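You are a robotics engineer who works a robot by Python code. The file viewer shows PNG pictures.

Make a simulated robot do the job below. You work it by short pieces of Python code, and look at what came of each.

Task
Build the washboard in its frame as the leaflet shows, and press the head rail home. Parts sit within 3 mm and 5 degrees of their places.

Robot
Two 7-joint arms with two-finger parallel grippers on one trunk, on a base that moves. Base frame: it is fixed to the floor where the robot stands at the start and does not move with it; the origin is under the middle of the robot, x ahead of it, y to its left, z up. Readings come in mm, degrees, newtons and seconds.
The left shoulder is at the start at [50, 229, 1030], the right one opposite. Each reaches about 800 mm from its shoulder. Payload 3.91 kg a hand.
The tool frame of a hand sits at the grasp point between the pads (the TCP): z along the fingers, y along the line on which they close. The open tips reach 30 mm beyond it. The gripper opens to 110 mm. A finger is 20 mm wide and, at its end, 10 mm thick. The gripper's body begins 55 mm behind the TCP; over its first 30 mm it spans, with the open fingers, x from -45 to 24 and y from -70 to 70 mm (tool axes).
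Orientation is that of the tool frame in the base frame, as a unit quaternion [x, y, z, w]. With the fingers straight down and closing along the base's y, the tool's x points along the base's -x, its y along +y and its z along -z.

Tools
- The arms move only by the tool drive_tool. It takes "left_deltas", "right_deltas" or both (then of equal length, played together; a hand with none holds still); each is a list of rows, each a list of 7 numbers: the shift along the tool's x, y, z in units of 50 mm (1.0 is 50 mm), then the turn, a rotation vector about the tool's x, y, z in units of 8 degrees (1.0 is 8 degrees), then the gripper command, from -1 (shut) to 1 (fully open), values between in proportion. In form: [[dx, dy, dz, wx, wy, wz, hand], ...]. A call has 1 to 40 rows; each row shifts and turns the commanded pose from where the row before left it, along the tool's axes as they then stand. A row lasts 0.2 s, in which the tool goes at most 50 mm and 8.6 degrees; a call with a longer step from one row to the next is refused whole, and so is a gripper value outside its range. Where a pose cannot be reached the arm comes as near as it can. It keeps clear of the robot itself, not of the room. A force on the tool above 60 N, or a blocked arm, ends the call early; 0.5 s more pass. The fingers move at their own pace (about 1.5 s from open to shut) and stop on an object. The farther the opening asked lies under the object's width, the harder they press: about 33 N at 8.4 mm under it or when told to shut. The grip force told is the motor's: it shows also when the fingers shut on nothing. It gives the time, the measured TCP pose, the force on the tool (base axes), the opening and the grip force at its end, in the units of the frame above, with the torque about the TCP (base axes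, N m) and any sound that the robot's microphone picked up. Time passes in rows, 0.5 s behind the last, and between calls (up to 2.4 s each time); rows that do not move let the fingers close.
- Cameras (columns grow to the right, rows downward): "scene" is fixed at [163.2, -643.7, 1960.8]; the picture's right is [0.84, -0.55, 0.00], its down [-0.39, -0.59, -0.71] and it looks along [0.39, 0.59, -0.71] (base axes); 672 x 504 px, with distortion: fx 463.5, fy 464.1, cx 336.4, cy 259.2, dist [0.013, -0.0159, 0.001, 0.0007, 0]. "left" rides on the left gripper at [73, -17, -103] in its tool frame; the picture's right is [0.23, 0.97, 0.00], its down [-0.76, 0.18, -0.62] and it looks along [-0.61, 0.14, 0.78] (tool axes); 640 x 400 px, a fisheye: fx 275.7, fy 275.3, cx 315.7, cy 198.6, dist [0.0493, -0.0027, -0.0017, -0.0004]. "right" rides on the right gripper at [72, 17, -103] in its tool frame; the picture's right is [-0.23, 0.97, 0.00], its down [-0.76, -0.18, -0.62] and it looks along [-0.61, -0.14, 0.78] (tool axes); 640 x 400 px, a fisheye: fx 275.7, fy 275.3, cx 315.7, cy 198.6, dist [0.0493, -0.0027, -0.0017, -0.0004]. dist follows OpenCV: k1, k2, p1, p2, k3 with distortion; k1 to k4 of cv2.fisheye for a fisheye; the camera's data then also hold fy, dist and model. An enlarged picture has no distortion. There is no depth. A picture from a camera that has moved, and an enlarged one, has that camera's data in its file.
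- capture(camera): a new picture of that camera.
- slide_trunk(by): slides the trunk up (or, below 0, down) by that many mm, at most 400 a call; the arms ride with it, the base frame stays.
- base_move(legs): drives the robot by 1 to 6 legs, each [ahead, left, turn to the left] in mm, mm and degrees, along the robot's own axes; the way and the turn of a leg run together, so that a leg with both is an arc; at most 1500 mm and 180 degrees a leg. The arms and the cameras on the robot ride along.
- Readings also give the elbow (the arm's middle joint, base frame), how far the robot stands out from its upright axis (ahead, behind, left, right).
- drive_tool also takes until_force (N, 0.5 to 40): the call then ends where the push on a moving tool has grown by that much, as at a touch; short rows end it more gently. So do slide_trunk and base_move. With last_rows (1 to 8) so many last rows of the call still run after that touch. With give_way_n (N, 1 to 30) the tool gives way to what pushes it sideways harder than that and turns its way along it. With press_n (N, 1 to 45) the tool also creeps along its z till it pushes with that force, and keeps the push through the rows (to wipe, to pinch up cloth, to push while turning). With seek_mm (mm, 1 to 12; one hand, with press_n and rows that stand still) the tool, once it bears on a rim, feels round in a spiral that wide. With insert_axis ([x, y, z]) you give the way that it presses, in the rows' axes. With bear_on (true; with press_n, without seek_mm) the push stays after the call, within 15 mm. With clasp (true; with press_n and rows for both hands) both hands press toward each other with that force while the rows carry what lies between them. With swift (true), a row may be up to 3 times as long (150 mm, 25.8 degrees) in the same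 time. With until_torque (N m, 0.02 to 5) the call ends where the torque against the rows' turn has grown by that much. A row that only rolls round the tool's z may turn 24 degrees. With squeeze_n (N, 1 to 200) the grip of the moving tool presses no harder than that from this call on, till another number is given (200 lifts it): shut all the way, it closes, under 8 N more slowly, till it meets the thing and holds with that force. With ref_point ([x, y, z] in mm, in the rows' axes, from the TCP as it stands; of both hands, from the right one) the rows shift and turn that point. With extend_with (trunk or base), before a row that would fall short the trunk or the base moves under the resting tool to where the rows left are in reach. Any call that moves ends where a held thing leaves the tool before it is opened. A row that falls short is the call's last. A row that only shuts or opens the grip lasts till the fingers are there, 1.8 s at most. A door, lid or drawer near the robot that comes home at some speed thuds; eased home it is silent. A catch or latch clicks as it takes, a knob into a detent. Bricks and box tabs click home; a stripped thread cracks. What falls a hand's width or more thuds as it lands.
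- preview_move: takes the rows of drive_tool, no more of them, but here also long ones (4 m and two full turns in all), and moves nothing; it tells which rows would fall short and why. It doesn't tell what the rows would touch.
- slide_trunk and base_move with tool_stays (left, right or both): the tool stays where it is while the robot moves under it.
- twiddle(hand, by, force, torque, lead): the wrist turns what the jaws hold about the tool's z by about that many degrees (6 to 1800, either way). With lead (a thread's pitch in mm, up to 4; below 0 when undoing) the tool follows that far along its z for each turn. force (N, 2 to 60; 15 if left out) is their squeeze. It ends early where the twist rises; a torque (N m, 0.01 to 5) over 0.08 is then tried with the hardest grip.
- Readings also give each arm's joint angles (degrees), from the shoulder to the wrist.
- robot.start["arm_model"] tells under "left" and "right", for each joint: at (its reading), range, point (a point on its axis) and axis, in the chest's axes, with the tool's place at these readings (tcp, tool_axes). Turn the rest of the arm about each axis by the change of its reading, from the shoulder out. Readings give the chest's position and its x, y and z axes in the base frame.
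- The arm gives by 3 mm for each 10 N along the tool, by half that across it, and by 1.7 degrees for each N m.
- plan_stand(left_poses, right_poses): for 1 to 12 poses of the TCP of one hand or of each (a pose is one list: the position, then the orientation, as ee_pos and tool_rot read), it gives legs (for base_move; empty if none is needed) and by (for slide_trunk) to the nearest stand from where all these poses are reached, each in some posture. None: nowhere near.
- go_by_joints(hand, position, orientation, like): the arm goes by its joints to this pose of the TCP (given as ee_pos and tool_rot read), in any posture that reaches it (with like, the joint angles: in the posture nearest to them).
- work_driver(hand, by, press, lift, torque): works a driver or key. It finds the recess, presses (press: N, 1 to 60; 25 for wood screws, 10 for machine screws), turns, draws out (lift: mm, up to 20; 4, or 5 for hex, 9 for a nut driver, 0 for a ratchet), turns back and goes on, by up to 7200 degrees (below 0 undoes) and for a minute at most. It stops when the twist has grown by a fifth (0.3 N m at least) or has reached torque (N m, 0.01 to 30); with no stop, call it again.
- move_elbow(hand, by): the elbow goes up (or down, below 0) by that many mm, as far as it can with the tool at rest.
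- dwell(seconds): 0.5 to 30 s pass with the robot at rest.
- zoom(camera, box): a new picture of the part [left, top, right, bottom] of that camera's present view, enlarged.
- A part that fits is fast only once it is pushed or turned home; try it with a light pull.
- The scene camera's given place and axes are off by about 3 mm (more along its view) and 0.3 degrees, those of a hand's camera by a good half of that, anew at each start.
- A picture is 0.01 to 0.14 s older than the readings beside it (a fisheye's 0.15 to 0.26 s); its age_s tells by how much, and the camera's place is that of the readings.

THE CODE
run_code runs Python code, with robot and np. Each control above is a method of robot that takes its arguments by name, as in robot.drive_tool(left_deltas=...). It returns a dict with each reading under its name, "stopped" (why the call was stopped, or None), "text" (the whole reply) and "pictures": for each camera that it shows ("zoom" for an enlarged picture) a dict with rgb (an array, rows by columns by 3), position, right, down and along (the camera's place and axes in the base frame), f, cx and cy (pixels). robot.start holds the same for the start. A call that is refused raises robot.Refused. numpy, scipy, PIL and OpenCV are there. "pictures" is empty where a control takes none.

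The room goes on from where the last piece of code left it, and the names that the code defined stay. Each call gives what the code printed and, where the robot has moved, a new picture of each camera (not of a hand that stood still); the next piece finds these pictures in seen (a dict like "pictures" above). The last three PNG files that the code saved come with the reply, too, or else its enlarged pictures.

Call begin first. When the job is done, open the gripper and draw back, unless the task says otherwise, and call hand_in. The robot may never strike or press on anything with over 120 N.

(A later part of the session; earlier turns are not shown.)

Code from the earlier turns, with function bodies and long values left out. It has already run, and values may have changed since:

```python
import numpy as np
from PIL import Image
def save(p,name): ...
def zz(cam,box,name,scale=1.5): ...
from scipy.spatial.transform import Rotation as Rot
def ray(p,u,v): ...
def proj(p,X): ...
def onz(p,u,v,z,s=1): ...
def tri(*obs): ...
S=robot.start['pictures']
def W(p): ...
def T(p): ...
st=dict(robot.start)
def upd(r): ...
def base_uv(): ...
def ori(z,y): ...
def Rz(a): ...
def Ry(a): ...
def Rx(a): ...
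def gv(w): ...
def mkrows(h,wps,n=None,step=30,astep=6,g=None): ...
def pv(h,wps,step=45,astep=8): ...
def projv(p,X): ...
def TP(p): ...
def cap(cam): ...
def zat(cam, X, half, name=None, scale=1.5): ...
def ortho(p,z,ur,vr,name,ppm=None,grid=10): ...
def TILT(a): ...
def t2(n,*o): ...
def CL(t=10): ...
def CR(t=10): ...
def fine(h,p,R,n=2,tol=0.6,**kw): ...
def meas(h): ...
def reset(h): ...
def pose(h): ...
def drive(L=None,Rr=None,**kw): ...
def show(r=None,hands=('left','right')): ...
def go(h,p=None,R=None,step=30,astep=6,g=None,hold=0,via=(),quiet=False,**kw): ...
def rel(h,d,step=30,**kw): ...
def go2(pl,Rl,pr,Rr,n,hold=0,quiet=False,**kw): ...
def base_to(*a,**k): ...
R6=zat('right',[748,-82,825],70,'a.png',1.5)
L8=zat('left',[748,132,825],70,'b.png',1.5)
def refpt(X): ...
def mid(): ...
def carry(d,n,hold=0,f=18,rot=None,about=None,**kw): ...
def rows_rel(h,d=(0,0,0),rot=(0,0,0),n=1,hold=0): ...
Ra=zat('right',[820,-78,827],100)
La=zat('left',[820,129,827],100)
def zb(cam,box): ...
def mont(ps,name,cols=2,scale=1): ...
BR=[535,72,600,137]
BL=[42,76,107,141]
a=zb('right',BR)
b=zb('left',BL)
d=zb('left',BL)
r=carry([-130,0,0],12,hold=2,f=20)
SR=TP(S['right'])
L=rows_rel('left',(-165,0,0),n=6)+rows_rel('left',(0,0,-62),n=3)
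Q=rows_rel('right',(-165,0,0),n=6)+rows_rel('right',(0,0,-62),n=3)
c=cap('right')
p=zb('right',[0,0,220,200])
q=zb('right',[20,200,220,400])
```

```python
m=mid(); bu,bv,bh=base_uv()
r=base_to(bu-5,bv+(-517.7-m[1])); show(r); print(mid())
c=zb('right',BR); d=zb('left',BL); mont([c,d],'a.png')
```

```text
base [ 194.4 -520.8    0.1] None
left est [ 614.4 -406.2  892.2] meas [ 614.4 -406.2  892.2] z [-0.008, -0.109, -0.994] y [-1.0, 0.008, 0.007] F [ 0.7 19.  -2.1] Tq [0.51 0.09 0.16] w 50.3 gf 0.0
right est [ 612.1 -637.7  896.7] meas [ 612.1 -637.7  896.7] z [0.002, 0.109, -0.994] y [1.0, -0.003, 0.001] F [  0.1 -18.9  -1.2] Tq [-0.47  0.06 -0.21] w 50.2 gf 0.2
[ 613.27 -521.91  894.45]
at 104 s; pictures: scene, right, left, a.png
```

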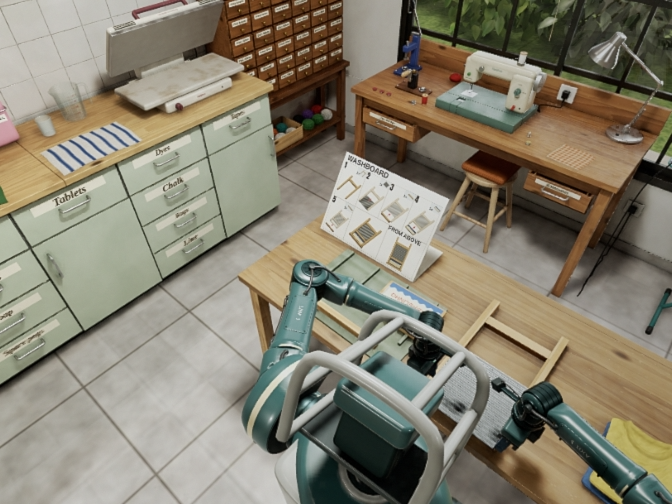

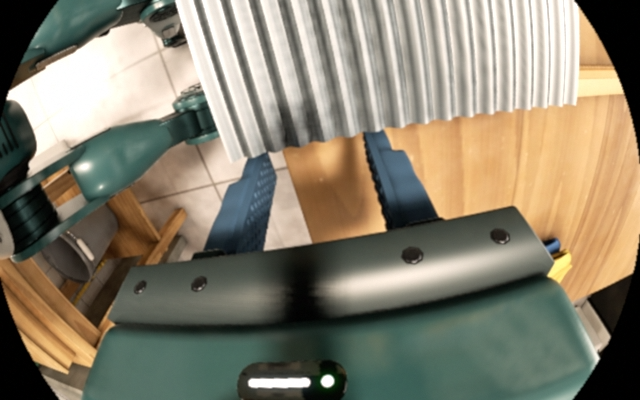

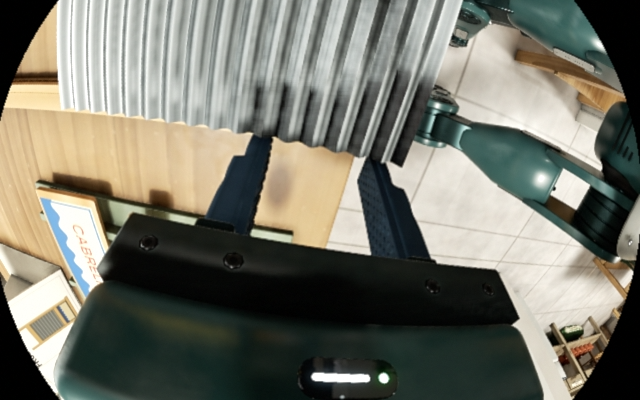

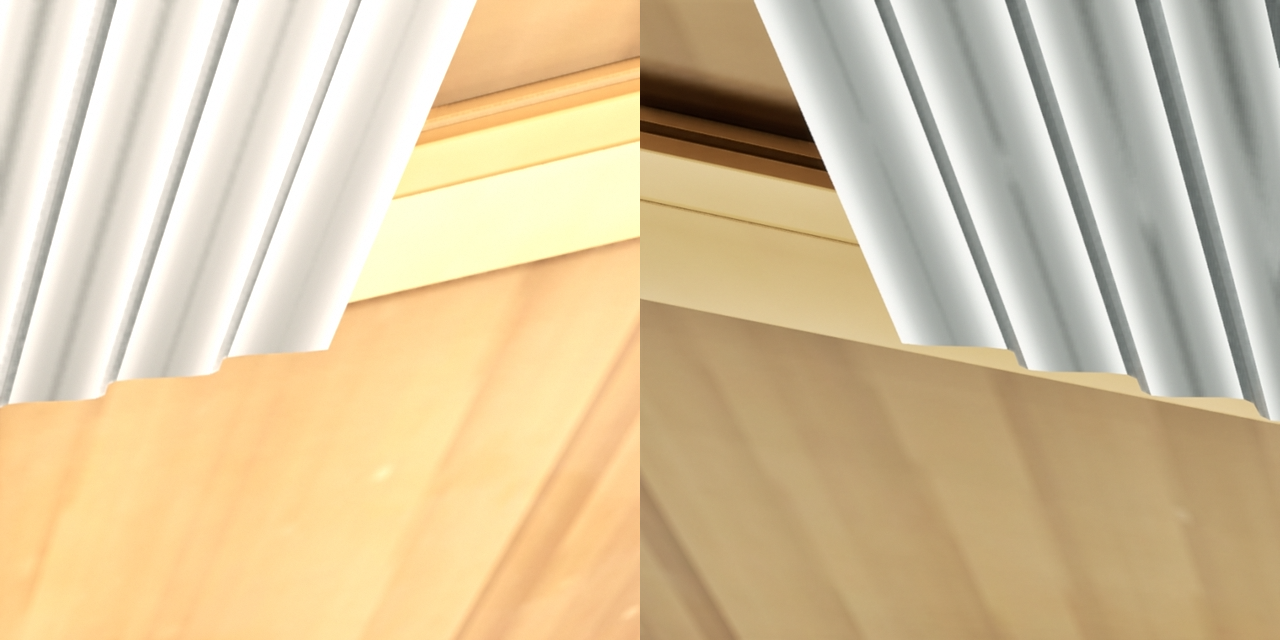

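```python
m=mid()
r=carry([450-m[0],-517.7-m[1],0],16,f=20)
r=carry([0,0,855-mid()[2]],8,hold=3,f=20)
BR=[525,55,605,135]; BL=[35,60,115,140]
Rc=zb('right',BR); Lc=zb('left',BL); mont([Rc,Lc],'a.png')
NR=[205,130,270,195]; NL=[370,132,435,197]
Rn=zb('right',NR); Ln=zb('left',NL); mont([Rn,Ln],'b.png'); print(st['stands out'])
```

```text
left est [ 451.2 -401.3  894.8] meas [ 451.2 -401.3  894.8] z [-0.005, -0.109, -0.994] y [-1.0, 0.008, 0.004] F [-0.4 20.4 -1.6] Tq [0.49 0.11 0.19] w 50.3 gf 0.2
right est [ 448.7 -634.3  896. ] meas [ 448.7 -634.3  896. ] z [0.001, 0.111, -0.994] y [1.0, -0.003, 0.0] F [ -0.8 -19.9  -0.3] Tq [-0.54  0.05 -0.25] w 50.2 gf 0.1
left est [ 451.2 -401.8  852.3] meas [ 451.2 -401.8  852.3] z [-0.006, -0.107, -0.994] y [-1.0, 0.008, 0.005] F [-0.2 20.4 -1.8] Tq [0.52 0.11 0.17] w 50.3 gf 0.6
right est [ 449.3 -634.4  855.9] meas [ 449.3 -634.4  855.9] z [0.0, 0.108, -0.994] y [1.0, -0.003, -0.0] F [  0.3 -20.5  -1. ] Tq [-0.48  0.05 -0.27] w 50.2 gf 0.1
[349.0, 295.0, 496.0, 498.0]
at 110 s; pictures: scene, right, left, a.png, b.png
```

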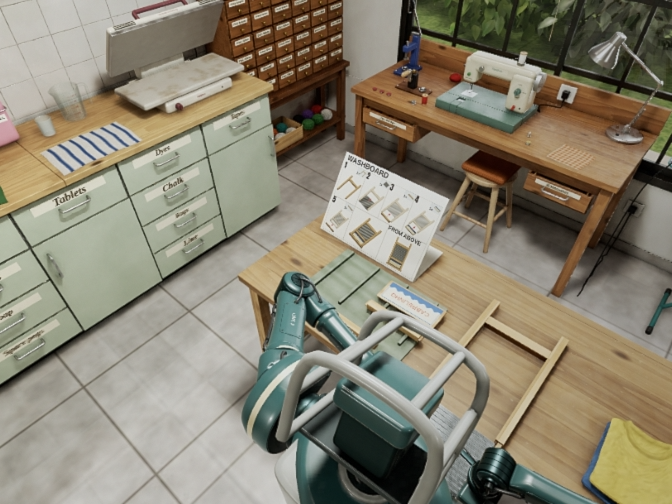

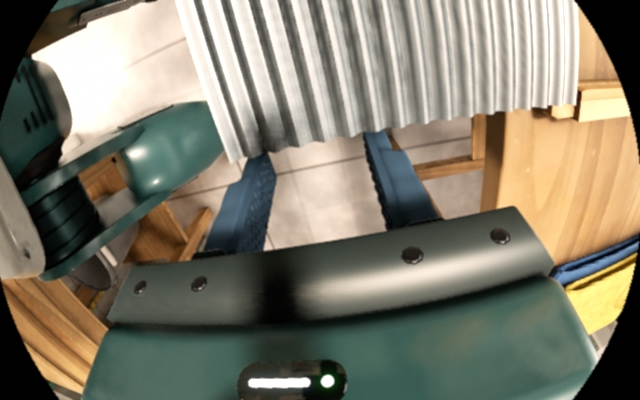

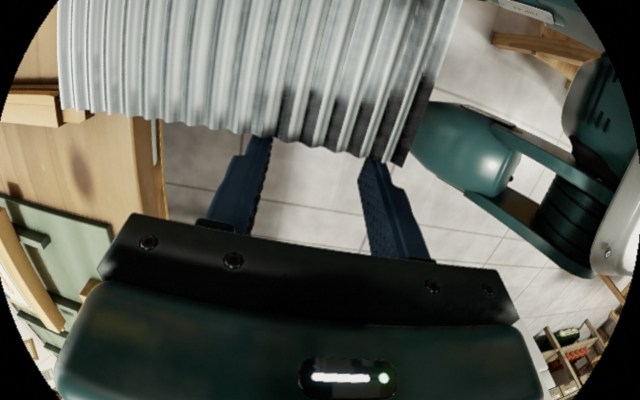

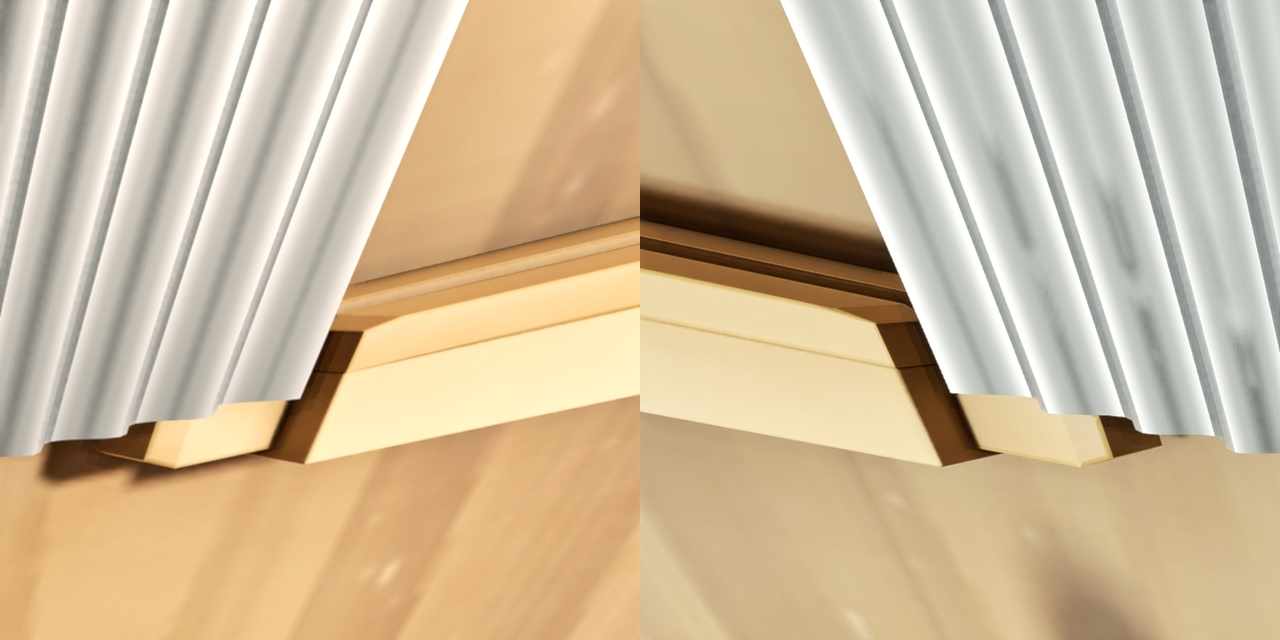

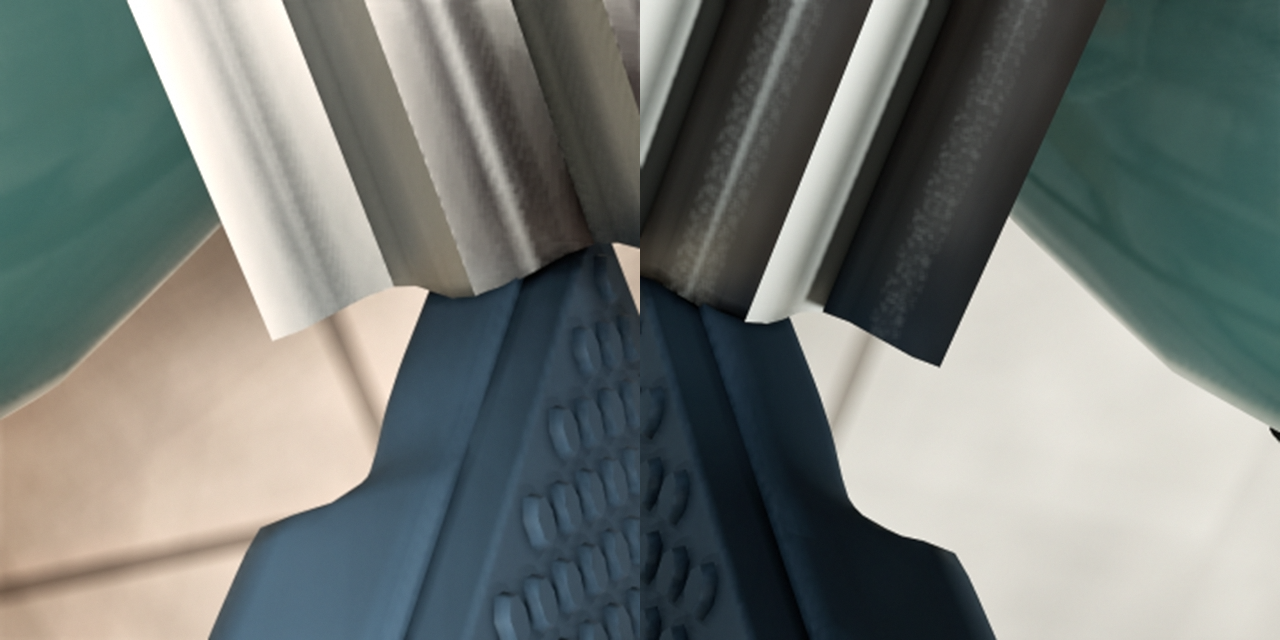

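```python
from scipy.optimize import least_squares
print('frame R',[onz(Rc,u,v,826.3).round(1) for u,v in[(306,463),(347,372),(363,331),(640,309),(640,394)]])
print('frame L',[onz(Lc,u,v,826.3).round(1) for u,v in[(303,466),(260,367),(236,323),(0,319),(0,413)]])
def sheetpose(obs,Wd,Ln_,x0):
    loc={'fr':[Ln_,-Wd/2,0],'fl':[Ln_,Wd/2,0],'nr':[0,-Wd/2,0],'nl':[0,Wd/2,0]}
    def res(x):
        R=Rot.from_rotvec(np.radians(x[3:])).as_matrix(); out=[]
        for k,p,u,v in obs:
            o,d=ray(p,u,v); X=x[:3]+R@np.array(loc[k]); out+=list(np.cross(X-o,d))
        return out
    s=least_squares(res,x0); R=Rot.from_rotvec(np.radians(s.x[3:])).as_matrix()
    print('rot',s.x[3:].round(2),'res',np.abs(s.fun).max().round(2),{k:(s.x[:3]+R@np.array(v)).round(1).tolist() for k,v in loc.items()})
    return s.x
obs=[('fr',Rc,299,398),('fl',Lc,311,392),('nr',Rn,273,340),('nl',Ln,301,367)]
for Wd,Ln_ in[(208,204),(208,200),(210,204),(209,202)]: sheetpose(obs,Wd,Ln_,[405,-518,836,0,0,0])
print(onz(R6,221,582,829.5,1.5),onz(L8,712,597,829.5,1.5))
def crop(p,u,v,h=24,k=10): return Image.fromarray(p['rgb']).crop((u-h,v-h,u+h,v+h)).resize((2*h*k,2*h*k),Image.BICUBIC)
mont([crop(Ra,518,248),crop(Ra,272,299),crop(La,126,252),crop(La,372,302)],'a.png')
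```

```text
frame R [array([ 627.9, -638.1,  826.3]), array([ 627.8, -623.1,  826.3]), array([ 627.4, -616.8,  826.3]), array([ 668. , -623.2,  826.3]), array([ 676.4, -637.9,  826.3])]
frame L [array([ 619.9, -397.5,  826.3]), array([ 619.6, -412.5,  826.3]), array([ 620.2, -418.4,  826.3]), array([ 652.7, -411.8,  826.3]), array([ 660.7, -396.8,  826.3])]
rot [-1.38  1.14  0.05] res 1.18 {'fr': [609.3, -620.2, 837.0], 'fl': [609.1, -412.2, 832.0], 'nr': [405.4, -620.3, 841.1], 'nl': [405.1, -412.4, 836.0]}
rot [-1.39  0.72  0.05] res 1.01 {'fr': [606.2, -620.2, 839.6], 'fl': [606.0, -412.2, 834.6], 'nr': [406.2, -620.3, 842.1], 'nl': [406.0, -412.4, 837.1]}
rot [-1.39  0.7   0.05] res 1.05 {'fr': [608.9, -621.1, 837.1], 'fl': [608.7, -411.2, 832.0], 'nr': [405.0, -621.3, 839.6], 'nl': [404.7, -411.4, 834.5]}
rot [-1.39  0.71  0.05] res 1.03 {'fr': [607.6, -620.7, 838.3], 'fl': [607.3, -411.7, 833.3], 'nr': [405.6, -620.8, 840.8], 'nl': [405.4, -411.9, 835.8]}
[701.53 -77.94 829.5 ] [702.67 130.56 829.5 ]
at 110 s; pictures: a.png
```

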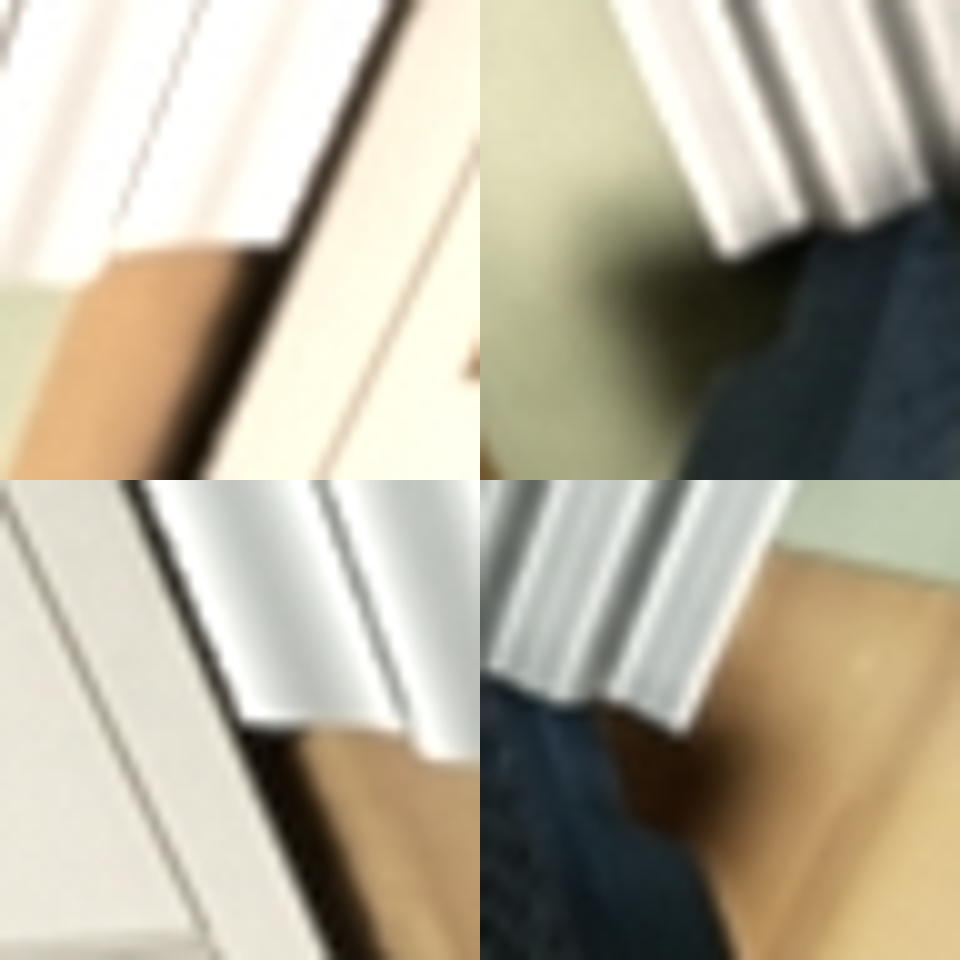

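```python
def cc(u,v,x,y,h=24,k=10): return u-h+x/k-.5, v-h+y/k-.5
o0=[('fr',Ra,*cc(518,248,282,245)),('nr',Ra,*cc(272,299,248,260)),('fl',La,*cc(126,252,243,243)),('nl',La,*cc(372,302,207,255))]
for k,p,u,v in o0: print(k,onz(p,u,v,829.5).round(1))
for Wd,Ln_ in[(208,204),(208,200)]: sheetpose(o0,Wd,Ln_,[702,25,829,0,0,0])
for h,p in(('right',Rc),('left',Lc)):
    q,R=pose(h); print(h,p['position'].round(1),(R.T@(p['position']-q)).round(1))
print(Ra['position'],La['position'])
```

```text
fr [905.8 -79.2 829.5]
nr [702.5 -78.7 829.5]
fl [902.6 130.9 829.5]
nl [702.2 132.1 829.5]
rot [-0.51  1.04  0.01] res 1.54 {'fr': [906.7, -77.3, 828.7], 'fl': [906.6, 130.6, 826.8], 'nr': [702.7, -77.4, 832.4], 'nl': [702.7, 130.6, 830.5]}
rot [-0.51  0.61  0.01] res 0.75 {'fr': [903.5, -77.4, 831.3], 'fl': [903.5, 130.6, 829.4], 'nr': [703.5, -77.4, 833.4], 'nl': [703.5, 130.6, 831.6]}
right [ 466.4 -572.8  967.3] [  73.3   16.9 -104.1]
left [ 467.2 -462.4  964.4] [  72.2  -16.  -105. ]
[762.43 -31.09 957.5 ] [764.77  81.96 957.9 ]
at 110 s; pictures: none, as the robot has not moved
```

```python
def corr(p,u,v,X):
    o,d=ray(p,u,v); t=np.array(X,float)-o; t/=np.linalg.norm(t)
    ax=np.cross(d,t); Rc_=Rot.from_rotvec(ax).as_matrix(); q=dict(p)
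    for k in('right','down','along'): q[k]=Rc_@p[k]
    return q,np.degrees(np.linalg.norm(ax))
FR=np.array([621.2,-624.2,826.3]); FL=np.array([620.0,-411.0,826.3])
Rc2,e1=corr(Rc,347,372,FR); Lc2,e2=corr(Lc,260,367,FL); print(e1,e2)
obs=[('fr',Rc2,299,398),('fl',Lc2,311,392),('nr',Rn,273,340),('nl',Ln,301,367)]
for Wd,Ln_ in[(210,200),(209,201),(210,202)]: sheetpose(obs,Wd,Ln_,[405,-518,836,0,0,0])
for z in(830,833,836,839): print(z,onz(Rc2,299,398,z).round(1),onz(Lc2,311,392,z).round(1),onz(Rn,273,340,z).round(1),onz(Ln,301,367,z).round(1))
```

```text
1.2976405416035683 0.37052467003520884
rot [-0.25 -0.03 -0.15] res 0.53 {'fr': [604.0, -622.2, 836.8], 'fl': [604.6, -412.2, 835.9], 'nr': [404.0, -621.7, 836.7], 'nl': [404.6, -411.7, 835.8]}
rot [-0.25  0.28 -0.15] res 0.92 {'fr': [605.0, -621.7, 836.1], 'fl': [605.5, -412.7, 835.2], 'nr': [404.0, -621.2, 837.1], 'nl': [404.5, -412.2, 836.2]}
rot [-0.25  0.17 -0.15] res 0.75 {'fr': [605.6, -622.2, 835.5], 'fl': [606.1, -412.2, 834.6], 'nr': [403.6, -621.7, 836.1], 'nl': [404.1, -411.7, 835.2]}
830 [ 611.6 -625.4  830. ] [ 610.2 -410.1  830. ] [ 401.5 -623.8  830. ] [ 401.3 -408.9  830. ]
833 [ 608.5 -624.3  833. ] [ 607.  -411.3  833. ] [ 402.9 -622.7  833. ] [ 402.8 -410.1  833. ]
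836 [ 605.3 -623.1  836. ] [ 603.9 -412.5  836. ] [ 404.3 -621.6  836. ] [ 404.2 -411.3  836. ]
839 [ 602.1 -622.   839. ] [ 600.7 -413.6  839. ] [ 405.8 -620.5  839. ] [ 405.7 -412.5  839. ]
at 110 s; pictures: none, as the robot has not moved
```

```python
r=carry([0,-0.3,-18],8,rot=(0.3,0,0.2),f=20)
r=carry([8,0,0],4,hold=2,f=20)
BR=[545,70,610,135]; BL=[30,75,95,140]
Rc=zb('right',BR); Lc=zb('left',BL); mont([Rc,Lc],'a.png',scale=1.25)
Rn=zb('right',NR); Ln=zb('left',NL); mont([Rn,Ln],'b.png')
```

```text
left est [ 449.3 -401.8  836.4] meas [ 449.3 -401.8  836.4] z [-0.002, -0.102, -0.995] y [-1.0, 0.002, 0.002] F [-0.3 20.1 -1.4] Tq [0.52 0.12 0.14] w 50.3 gf 0.0
right est [ 450.3 -633.8  839.2] meas [ 450.3 -633.8  839.2] z [-0.001, 0.115, -0.993] y [1.0, 0.001, -0.0] F [ -0.2 -20.3  -0.8] Tq [-0.52 -0.03 -0.19] w 50.2 gf 0.0
left est [ 458.4 -402.3  835.8] meas [ 458.4 -402.3  835.8] z [-0.002, -0.102, -0.995] y [-1.0, 0.002, 0.002] F [-0.2 19.7 -1.3] Tq [0.52 0.08 0.19] w 50.3 gf 0.0
right est [ 458.5 -635.5  837.5] meas [ 458.5 -635.5  837.5] z [-0.001, 0.115, -0.993] y [1.0, 0.001, -0.0] F [  0.  -19.6  -1.2] Tq [-0.49  0.06 -0.18] w 50.2 gf 0.1
at 113 s; pictures: scene, right, left, a.png, b.png
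```

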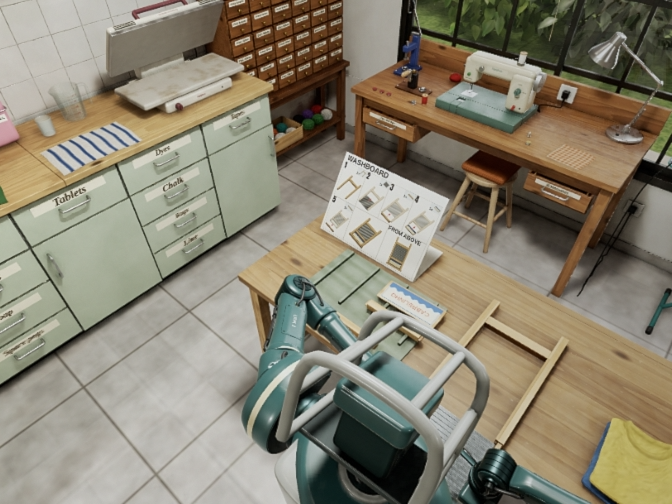

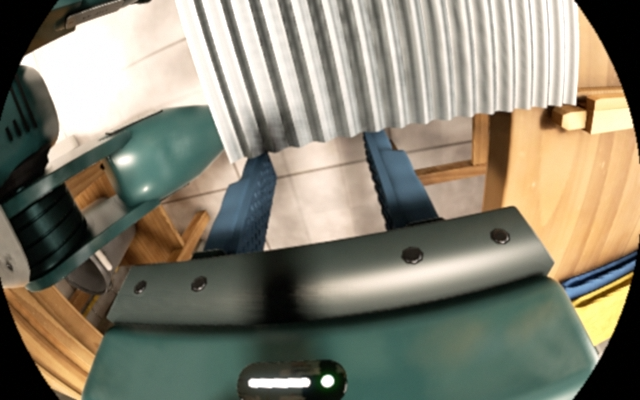

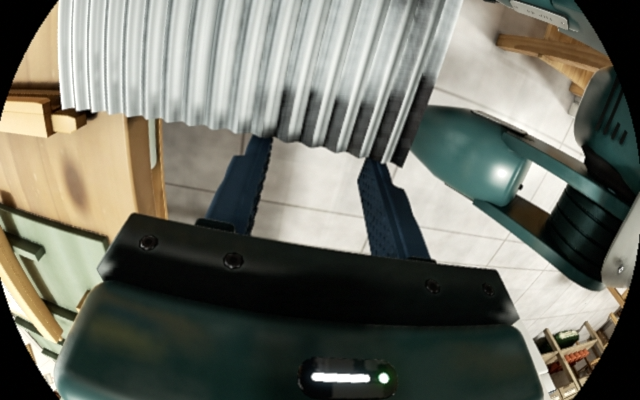

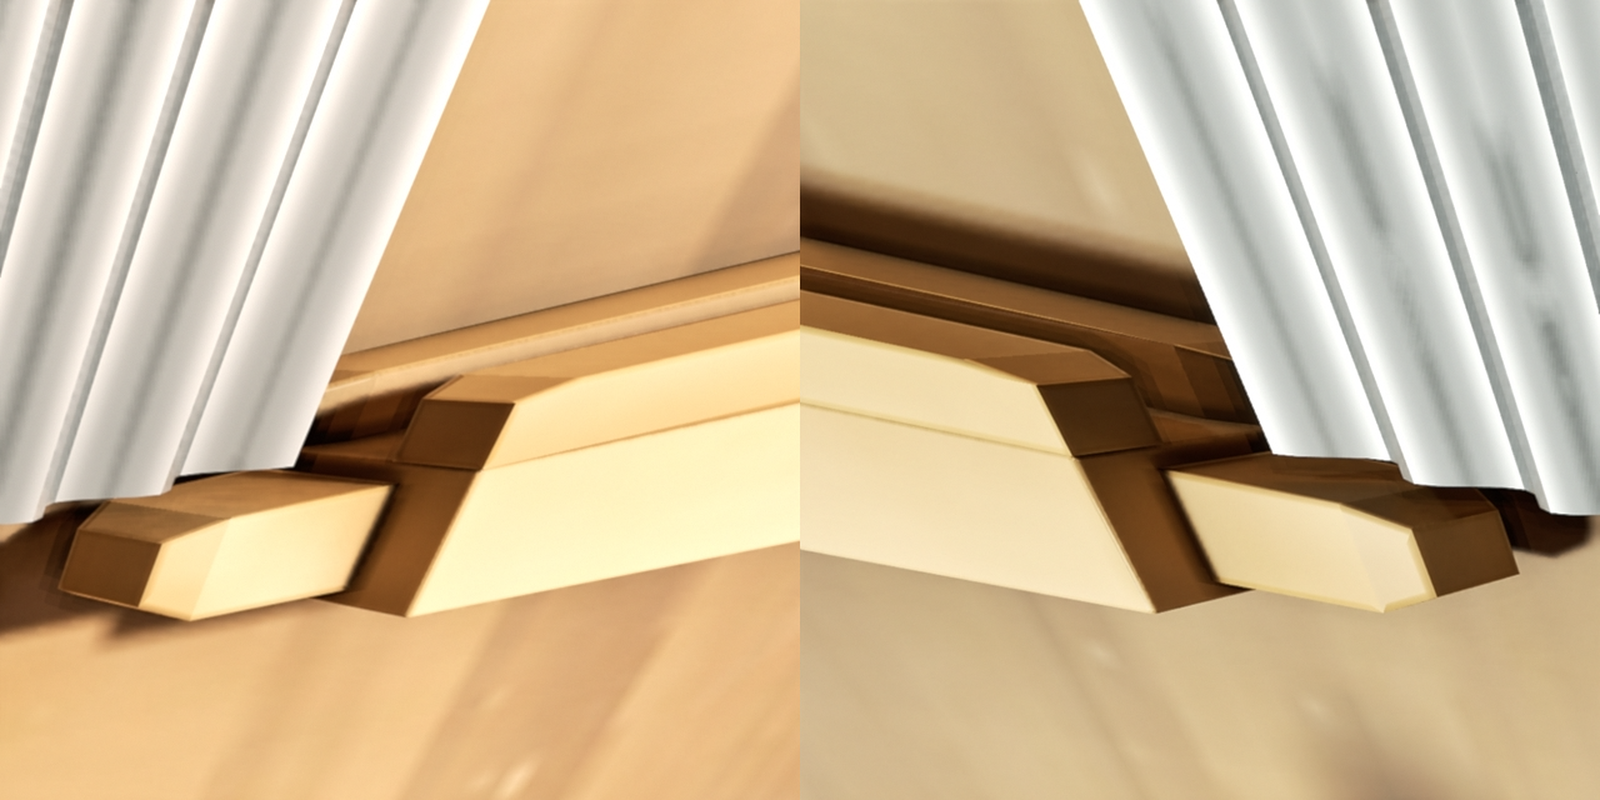

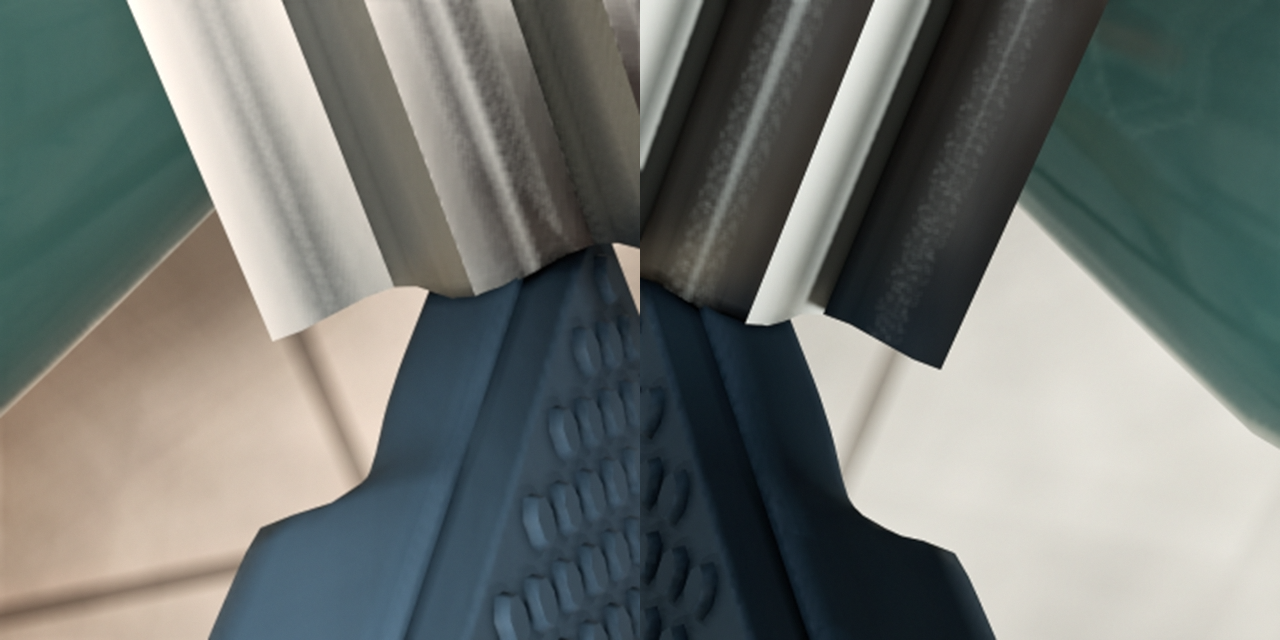

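```python
k=1.25
Rc2,e1=corr(Rc,482/k,470/k,FR); Lc2,e2=corr(Lc,278/k,457/k,FL); print(e1,e2)
obs=[('fr',Rc2,296/k,466/k),('fl',Lc2,473/k,453/k),('nr',Rn,273,341),('nl',Ln,301,369)]
for Wd,Ln_ in[(210,200),(209,201),(210,202)]: sheetpose(obs,Wd,Ln_,[405,-518,836,0,0,0])
for z in(814,816,818,820): print(z,onz(Rc2,296/k,466/k,z).round(1),onz(Lc2,473/k,453/k,z).round(1))
print('stile dirs',onz(Rc2,799/k,403/k,826.3),onz(Lc2,0,397/k,826.3))
print('outer',onz(Rc2,407/k,617/k,826.3),onz(Lc2,357/k,612/k,826.3))
# where would a centred corner appear?
for n,p,X in(('R',Rc2,[614,-622.7,816]),('L',Lc2,[613,-412.6,816])): print(n,proj(p,X)*k)
```

```text
0.9815848175116488 0.6890284655631799
rot [-0.31 -0.36 -0.03] res 0.16 {'fr': [611.5, -622.2, 819.1], 'fl': [611.6, -412.2, 818.0], 'nr': [411.5, -622.1, 817.9], 'nl': [411.6, -412.1, 816.7]}
rot [-0.3  -0.06 -0.03] res 0.76 {'fr': [612.4, -621.7, 818.5], 'fl': [612.5, -412.8, 817.4], 'nr': [411.4, -621.7, 818.3], 'nl': [411.5, -412.7, 817.2]}
rot [-0.3  -0.16 -0.03] res 0.56 {'fr': [613.0, -622.2, 817.8], 'fl': [613.1, -412.2, 816.7], 'nr': [411.0, -622.1, 817.3], 'nl': [411.1, -412.1, 816.2]}
814 [ 616.8 -624.3  814. ] [ 615.9 -410.4  814. ]
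816 [ 614.7 -623.5  816. ] [ 613.7 -411.2  816. ]
818 [ 612.6 -622.8  818. ] [ 611.6 -412.   818. ]
820 [ 610.4 -622.   820. ] [ 609.4 -412.8  820. ]
stile dirs [ 646.38 -624.12  826.3 ] [ 641.23 -411.19  826.3 ]
outer [ 621.31 -639.    826.3 ] [ 620.   -396.44  826.3 ]
R [291.55 459.64]
L [475.24 440.05]
at 113 s; pictures: none, as the robot has not moved
```

```python
r=carry([0,-0.4,-2.0],2,rot=(0.15,0,0.1),f=20)
r=carry([18,0,0],10,hold=2,f=20)
Rc=zb('right',BR); Lc=zb('left',BL); mont([Rc,Lc],'a.png',scale=1.25)
```

```text
left est [ 457.8 -401.7  834.1] meas [ 457.8 -401.7  834.1] z [-0.002, -0.102, -0.995] y [-1.0, 0.002, 0.002] F [-0.1 20.3 -2.7] Tq [0.49 0.06 0.13] w 50.3 gf 0.4
right est [ 458.7 -635.1  835.6] meas [ 458.7 -635.1  835.6] z [-0.001, 0.115, -0.993] y [1.0, 0.001, -0.0] F [ -0.7 -20.2   0.2] Tq [-0.51  0.04 -0.22] w 50.2 gf 0.3
left est [ 475.7 -401.7  834.6] meas [ 475.7 -401.7  834.6] z [-0.001, -0.104, -0.995] y [-1.0, 0.0, 0.001] F [-0.2 20.8  0.3] Tq [0.47 0.02 0.22] w 50.3 gf 0.3
right est [ 475.7 -636.1  836.4] meas [ 475.7 -636.1  836.4] z [0.001, 0.117, -0.993] y [1.0, 0.002, 0.001] F [ -0.2 -20.6  -1.7] Tq [-0.53 -0.12 -0.14] w 50.2 gf 0.1
at 117 s; pictures: scene, right, left, a.png
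```

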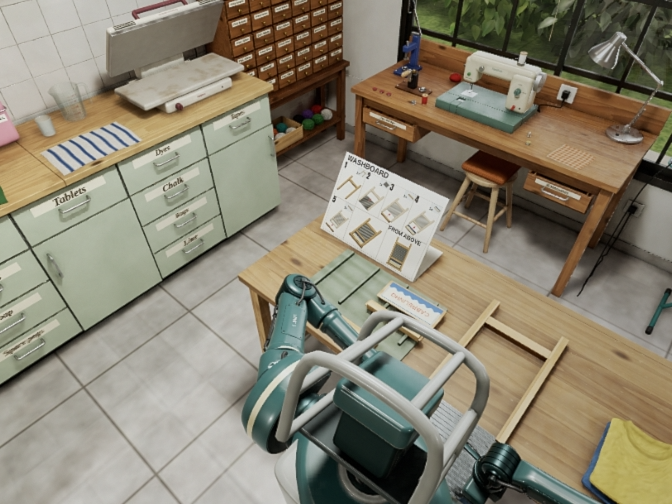

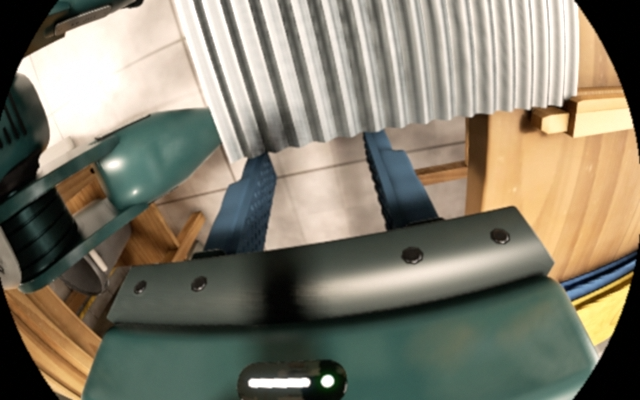

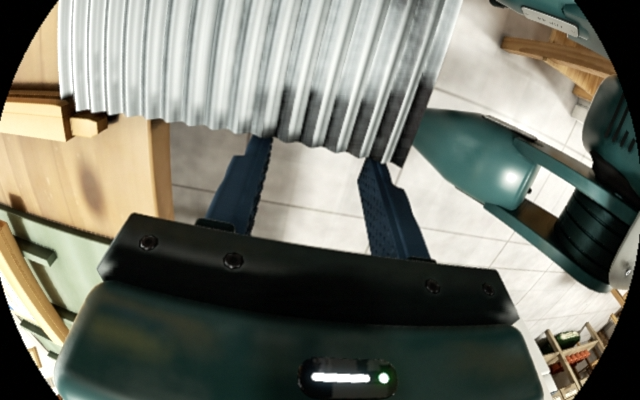

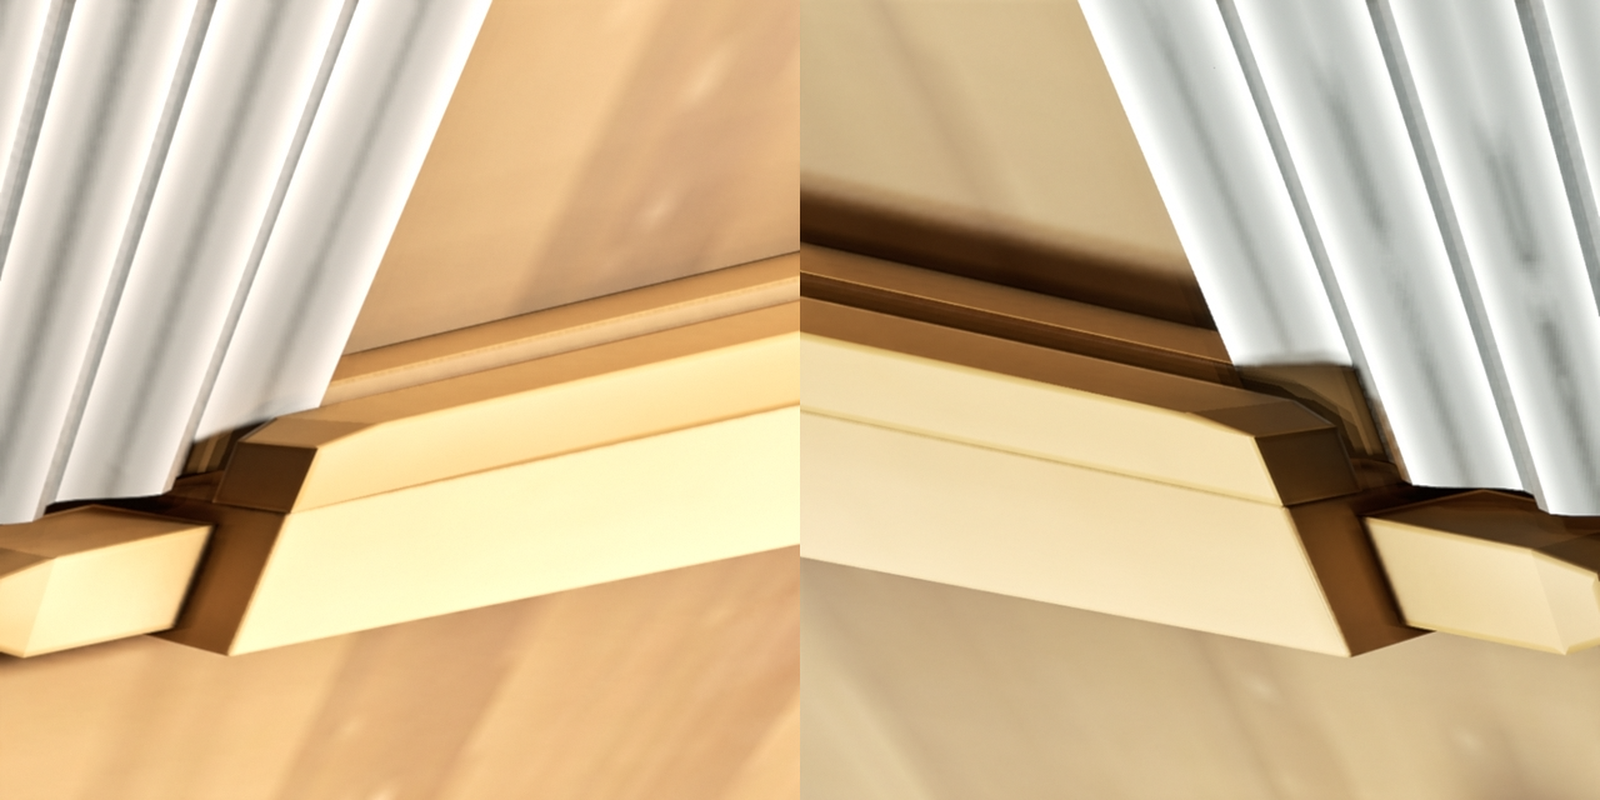

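```python
print(onz(Rc,287/k,514/k,826.3),onz(Lc,482/k,507/k,826.3))
r=carry([0,0,0.8],2,f=20)
r=carry([30,0.1,0],15,hold=2,f=20)
BR2=[490,70,600,180]; BL2=[40,75,150,185]
Rc=zb('right',BR2); Lc=zb('left',BL2); mont([Rc,Lc],'a.png',scale=1.25)
```

```text
[ 625.92 -622.71  826.3 ] [ 619.92 -412.16  826.3 ]
left est [ 476.  -401.4  834.9] meas [ 476.  -401.4  834.9] z [-0.003, -0.105, -0.994] y [-1.0, 0.002, 0.002] F [-0.8 19.9 -0.9] Tq [0.51 0.06 0.19] w 50.3 gf 0.2
right est [ 475.9 -635.8  836.5] meas [ 475.9 -635.8  836.5] z [0.001, 0.117, -0.993] y [1.0, 0.002, 0.001] F [  1.  -20.2  -1. ] Tq [-0.52 -0.01 -0.17] w 50.2 gf 0.5
left est [ 504.7 -401.3  835.7] meas [ 504.7 -401.3  835.7] z [-0.004, -0.104, -0.995] y [-1.0, 0.003, 0.003] F [-0.3 19.9 -1.1] Tq [0.49 0.09 0.14] w 50.3 gf 0.0
right est [ 505.6 -635.2  836.5] meas [ 505.6 -635.2  836.5] z [-0.003, 0.116, -0.993] y [1.0, -0.0, -0.003] F [  0.5 -19.5  -1.1] Tq [-0.51  0.05 -0.22] w 50.2 gf 0.0
at 121 s; pictures: scene, right, left, a.png
```

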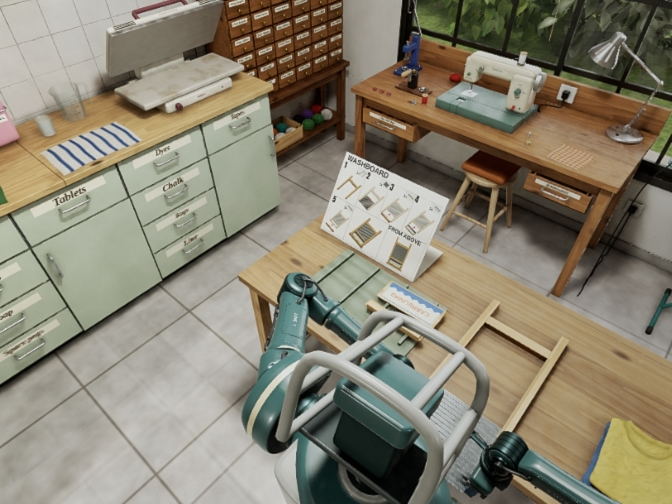

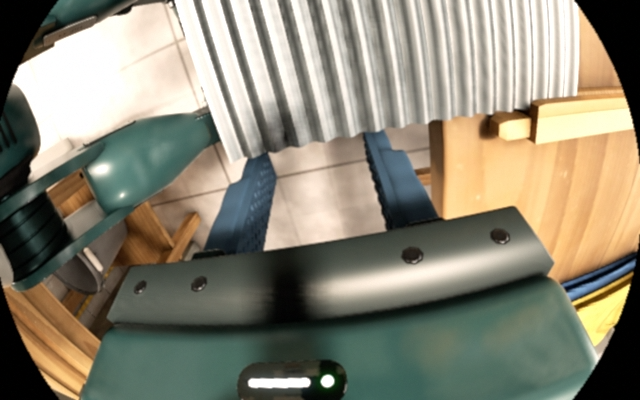

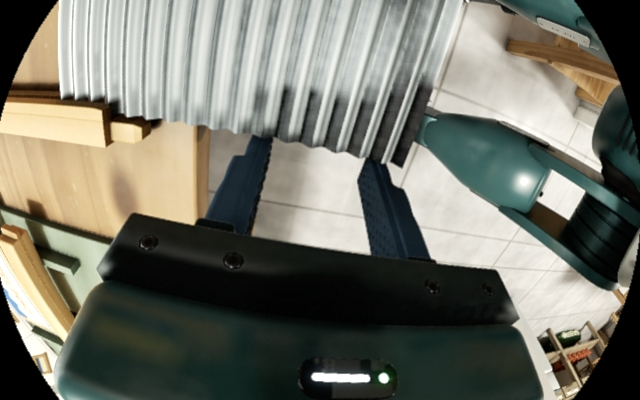

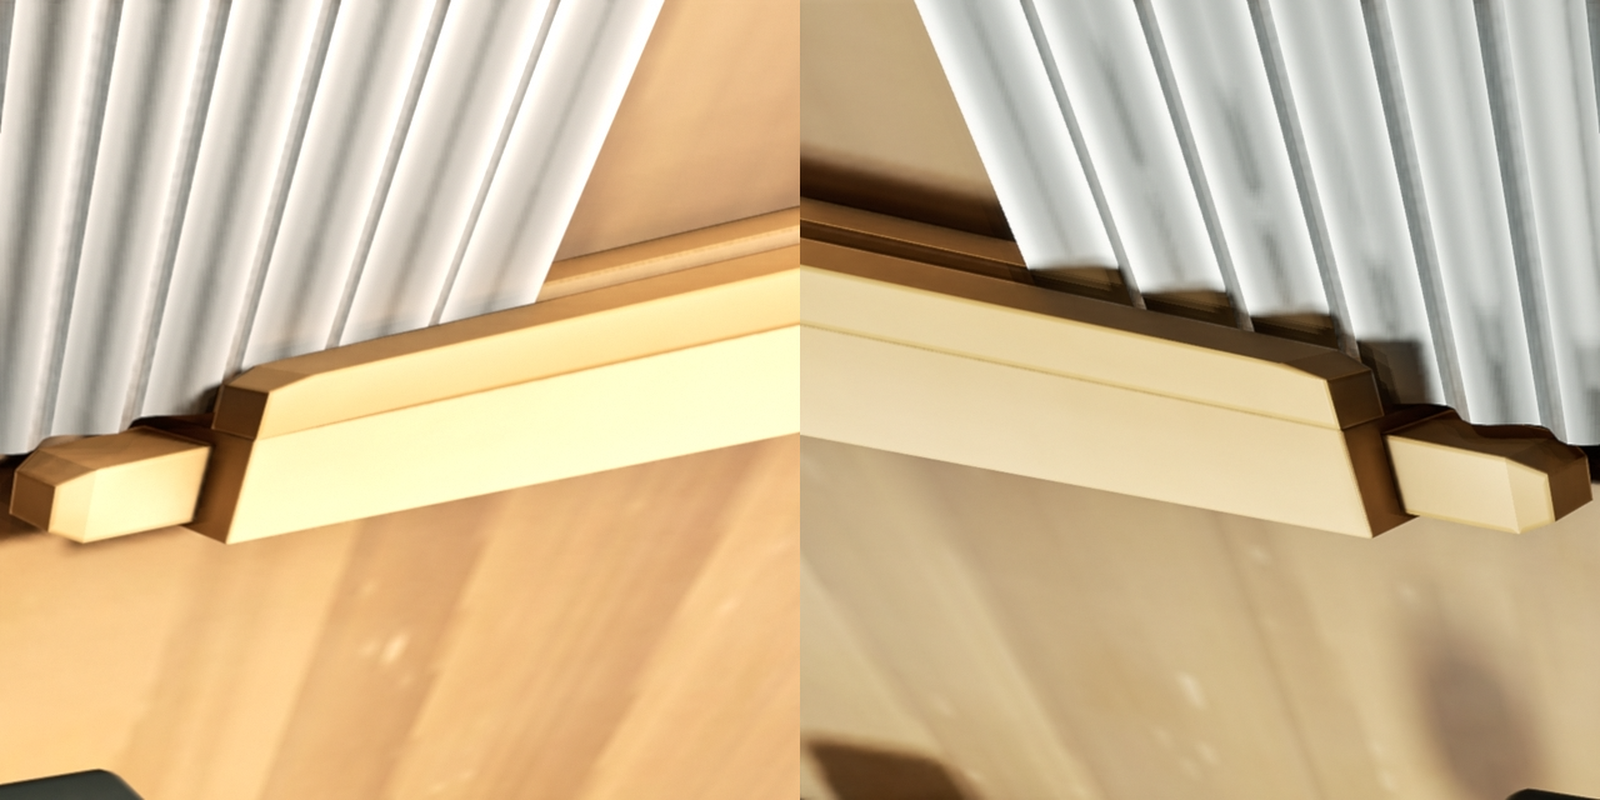

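```python
print(onz(Rc,256/k,439/k,826.3),onz(Lc,541/k,428/k,826.3))
r=carry([51,0.2,0],22,hold=2,f=20)
BR2=[390,60,590,260]; BL2=[50,60,250,260]
Rc=zb('right',BR2); Lc=zb('left',BL2); mont([Rc,Lc],'a.png',scale=1.25)
```

```text
[ 627.33 -624.61  826.3 ] [ 617.88 -412.59  826.3 ]
left est [ 556.8 -402.5  835.1] meas [ 556.8 -402.5  835.1] z [-0.004, -0.103, -0.995] y [-1.0, 0.005, 0.003] F [-0.8 19.9 -0.5] Tq [0.54 0.08 0.1 ] w 50.3 gf 0.3
right est [ 555.9 -634.4  835.3] meas [ 555.9 -634.4  835.3] z [-0.003, 0.113, -0.994] y [1.0, -0.003, -0.004] F [ -0.3 -21.   -3. ] Tq [-0.55  0.07 -0.25] w 50.2 gf 0.1
at 126 s; pictures: scene, right, left, a.png
```

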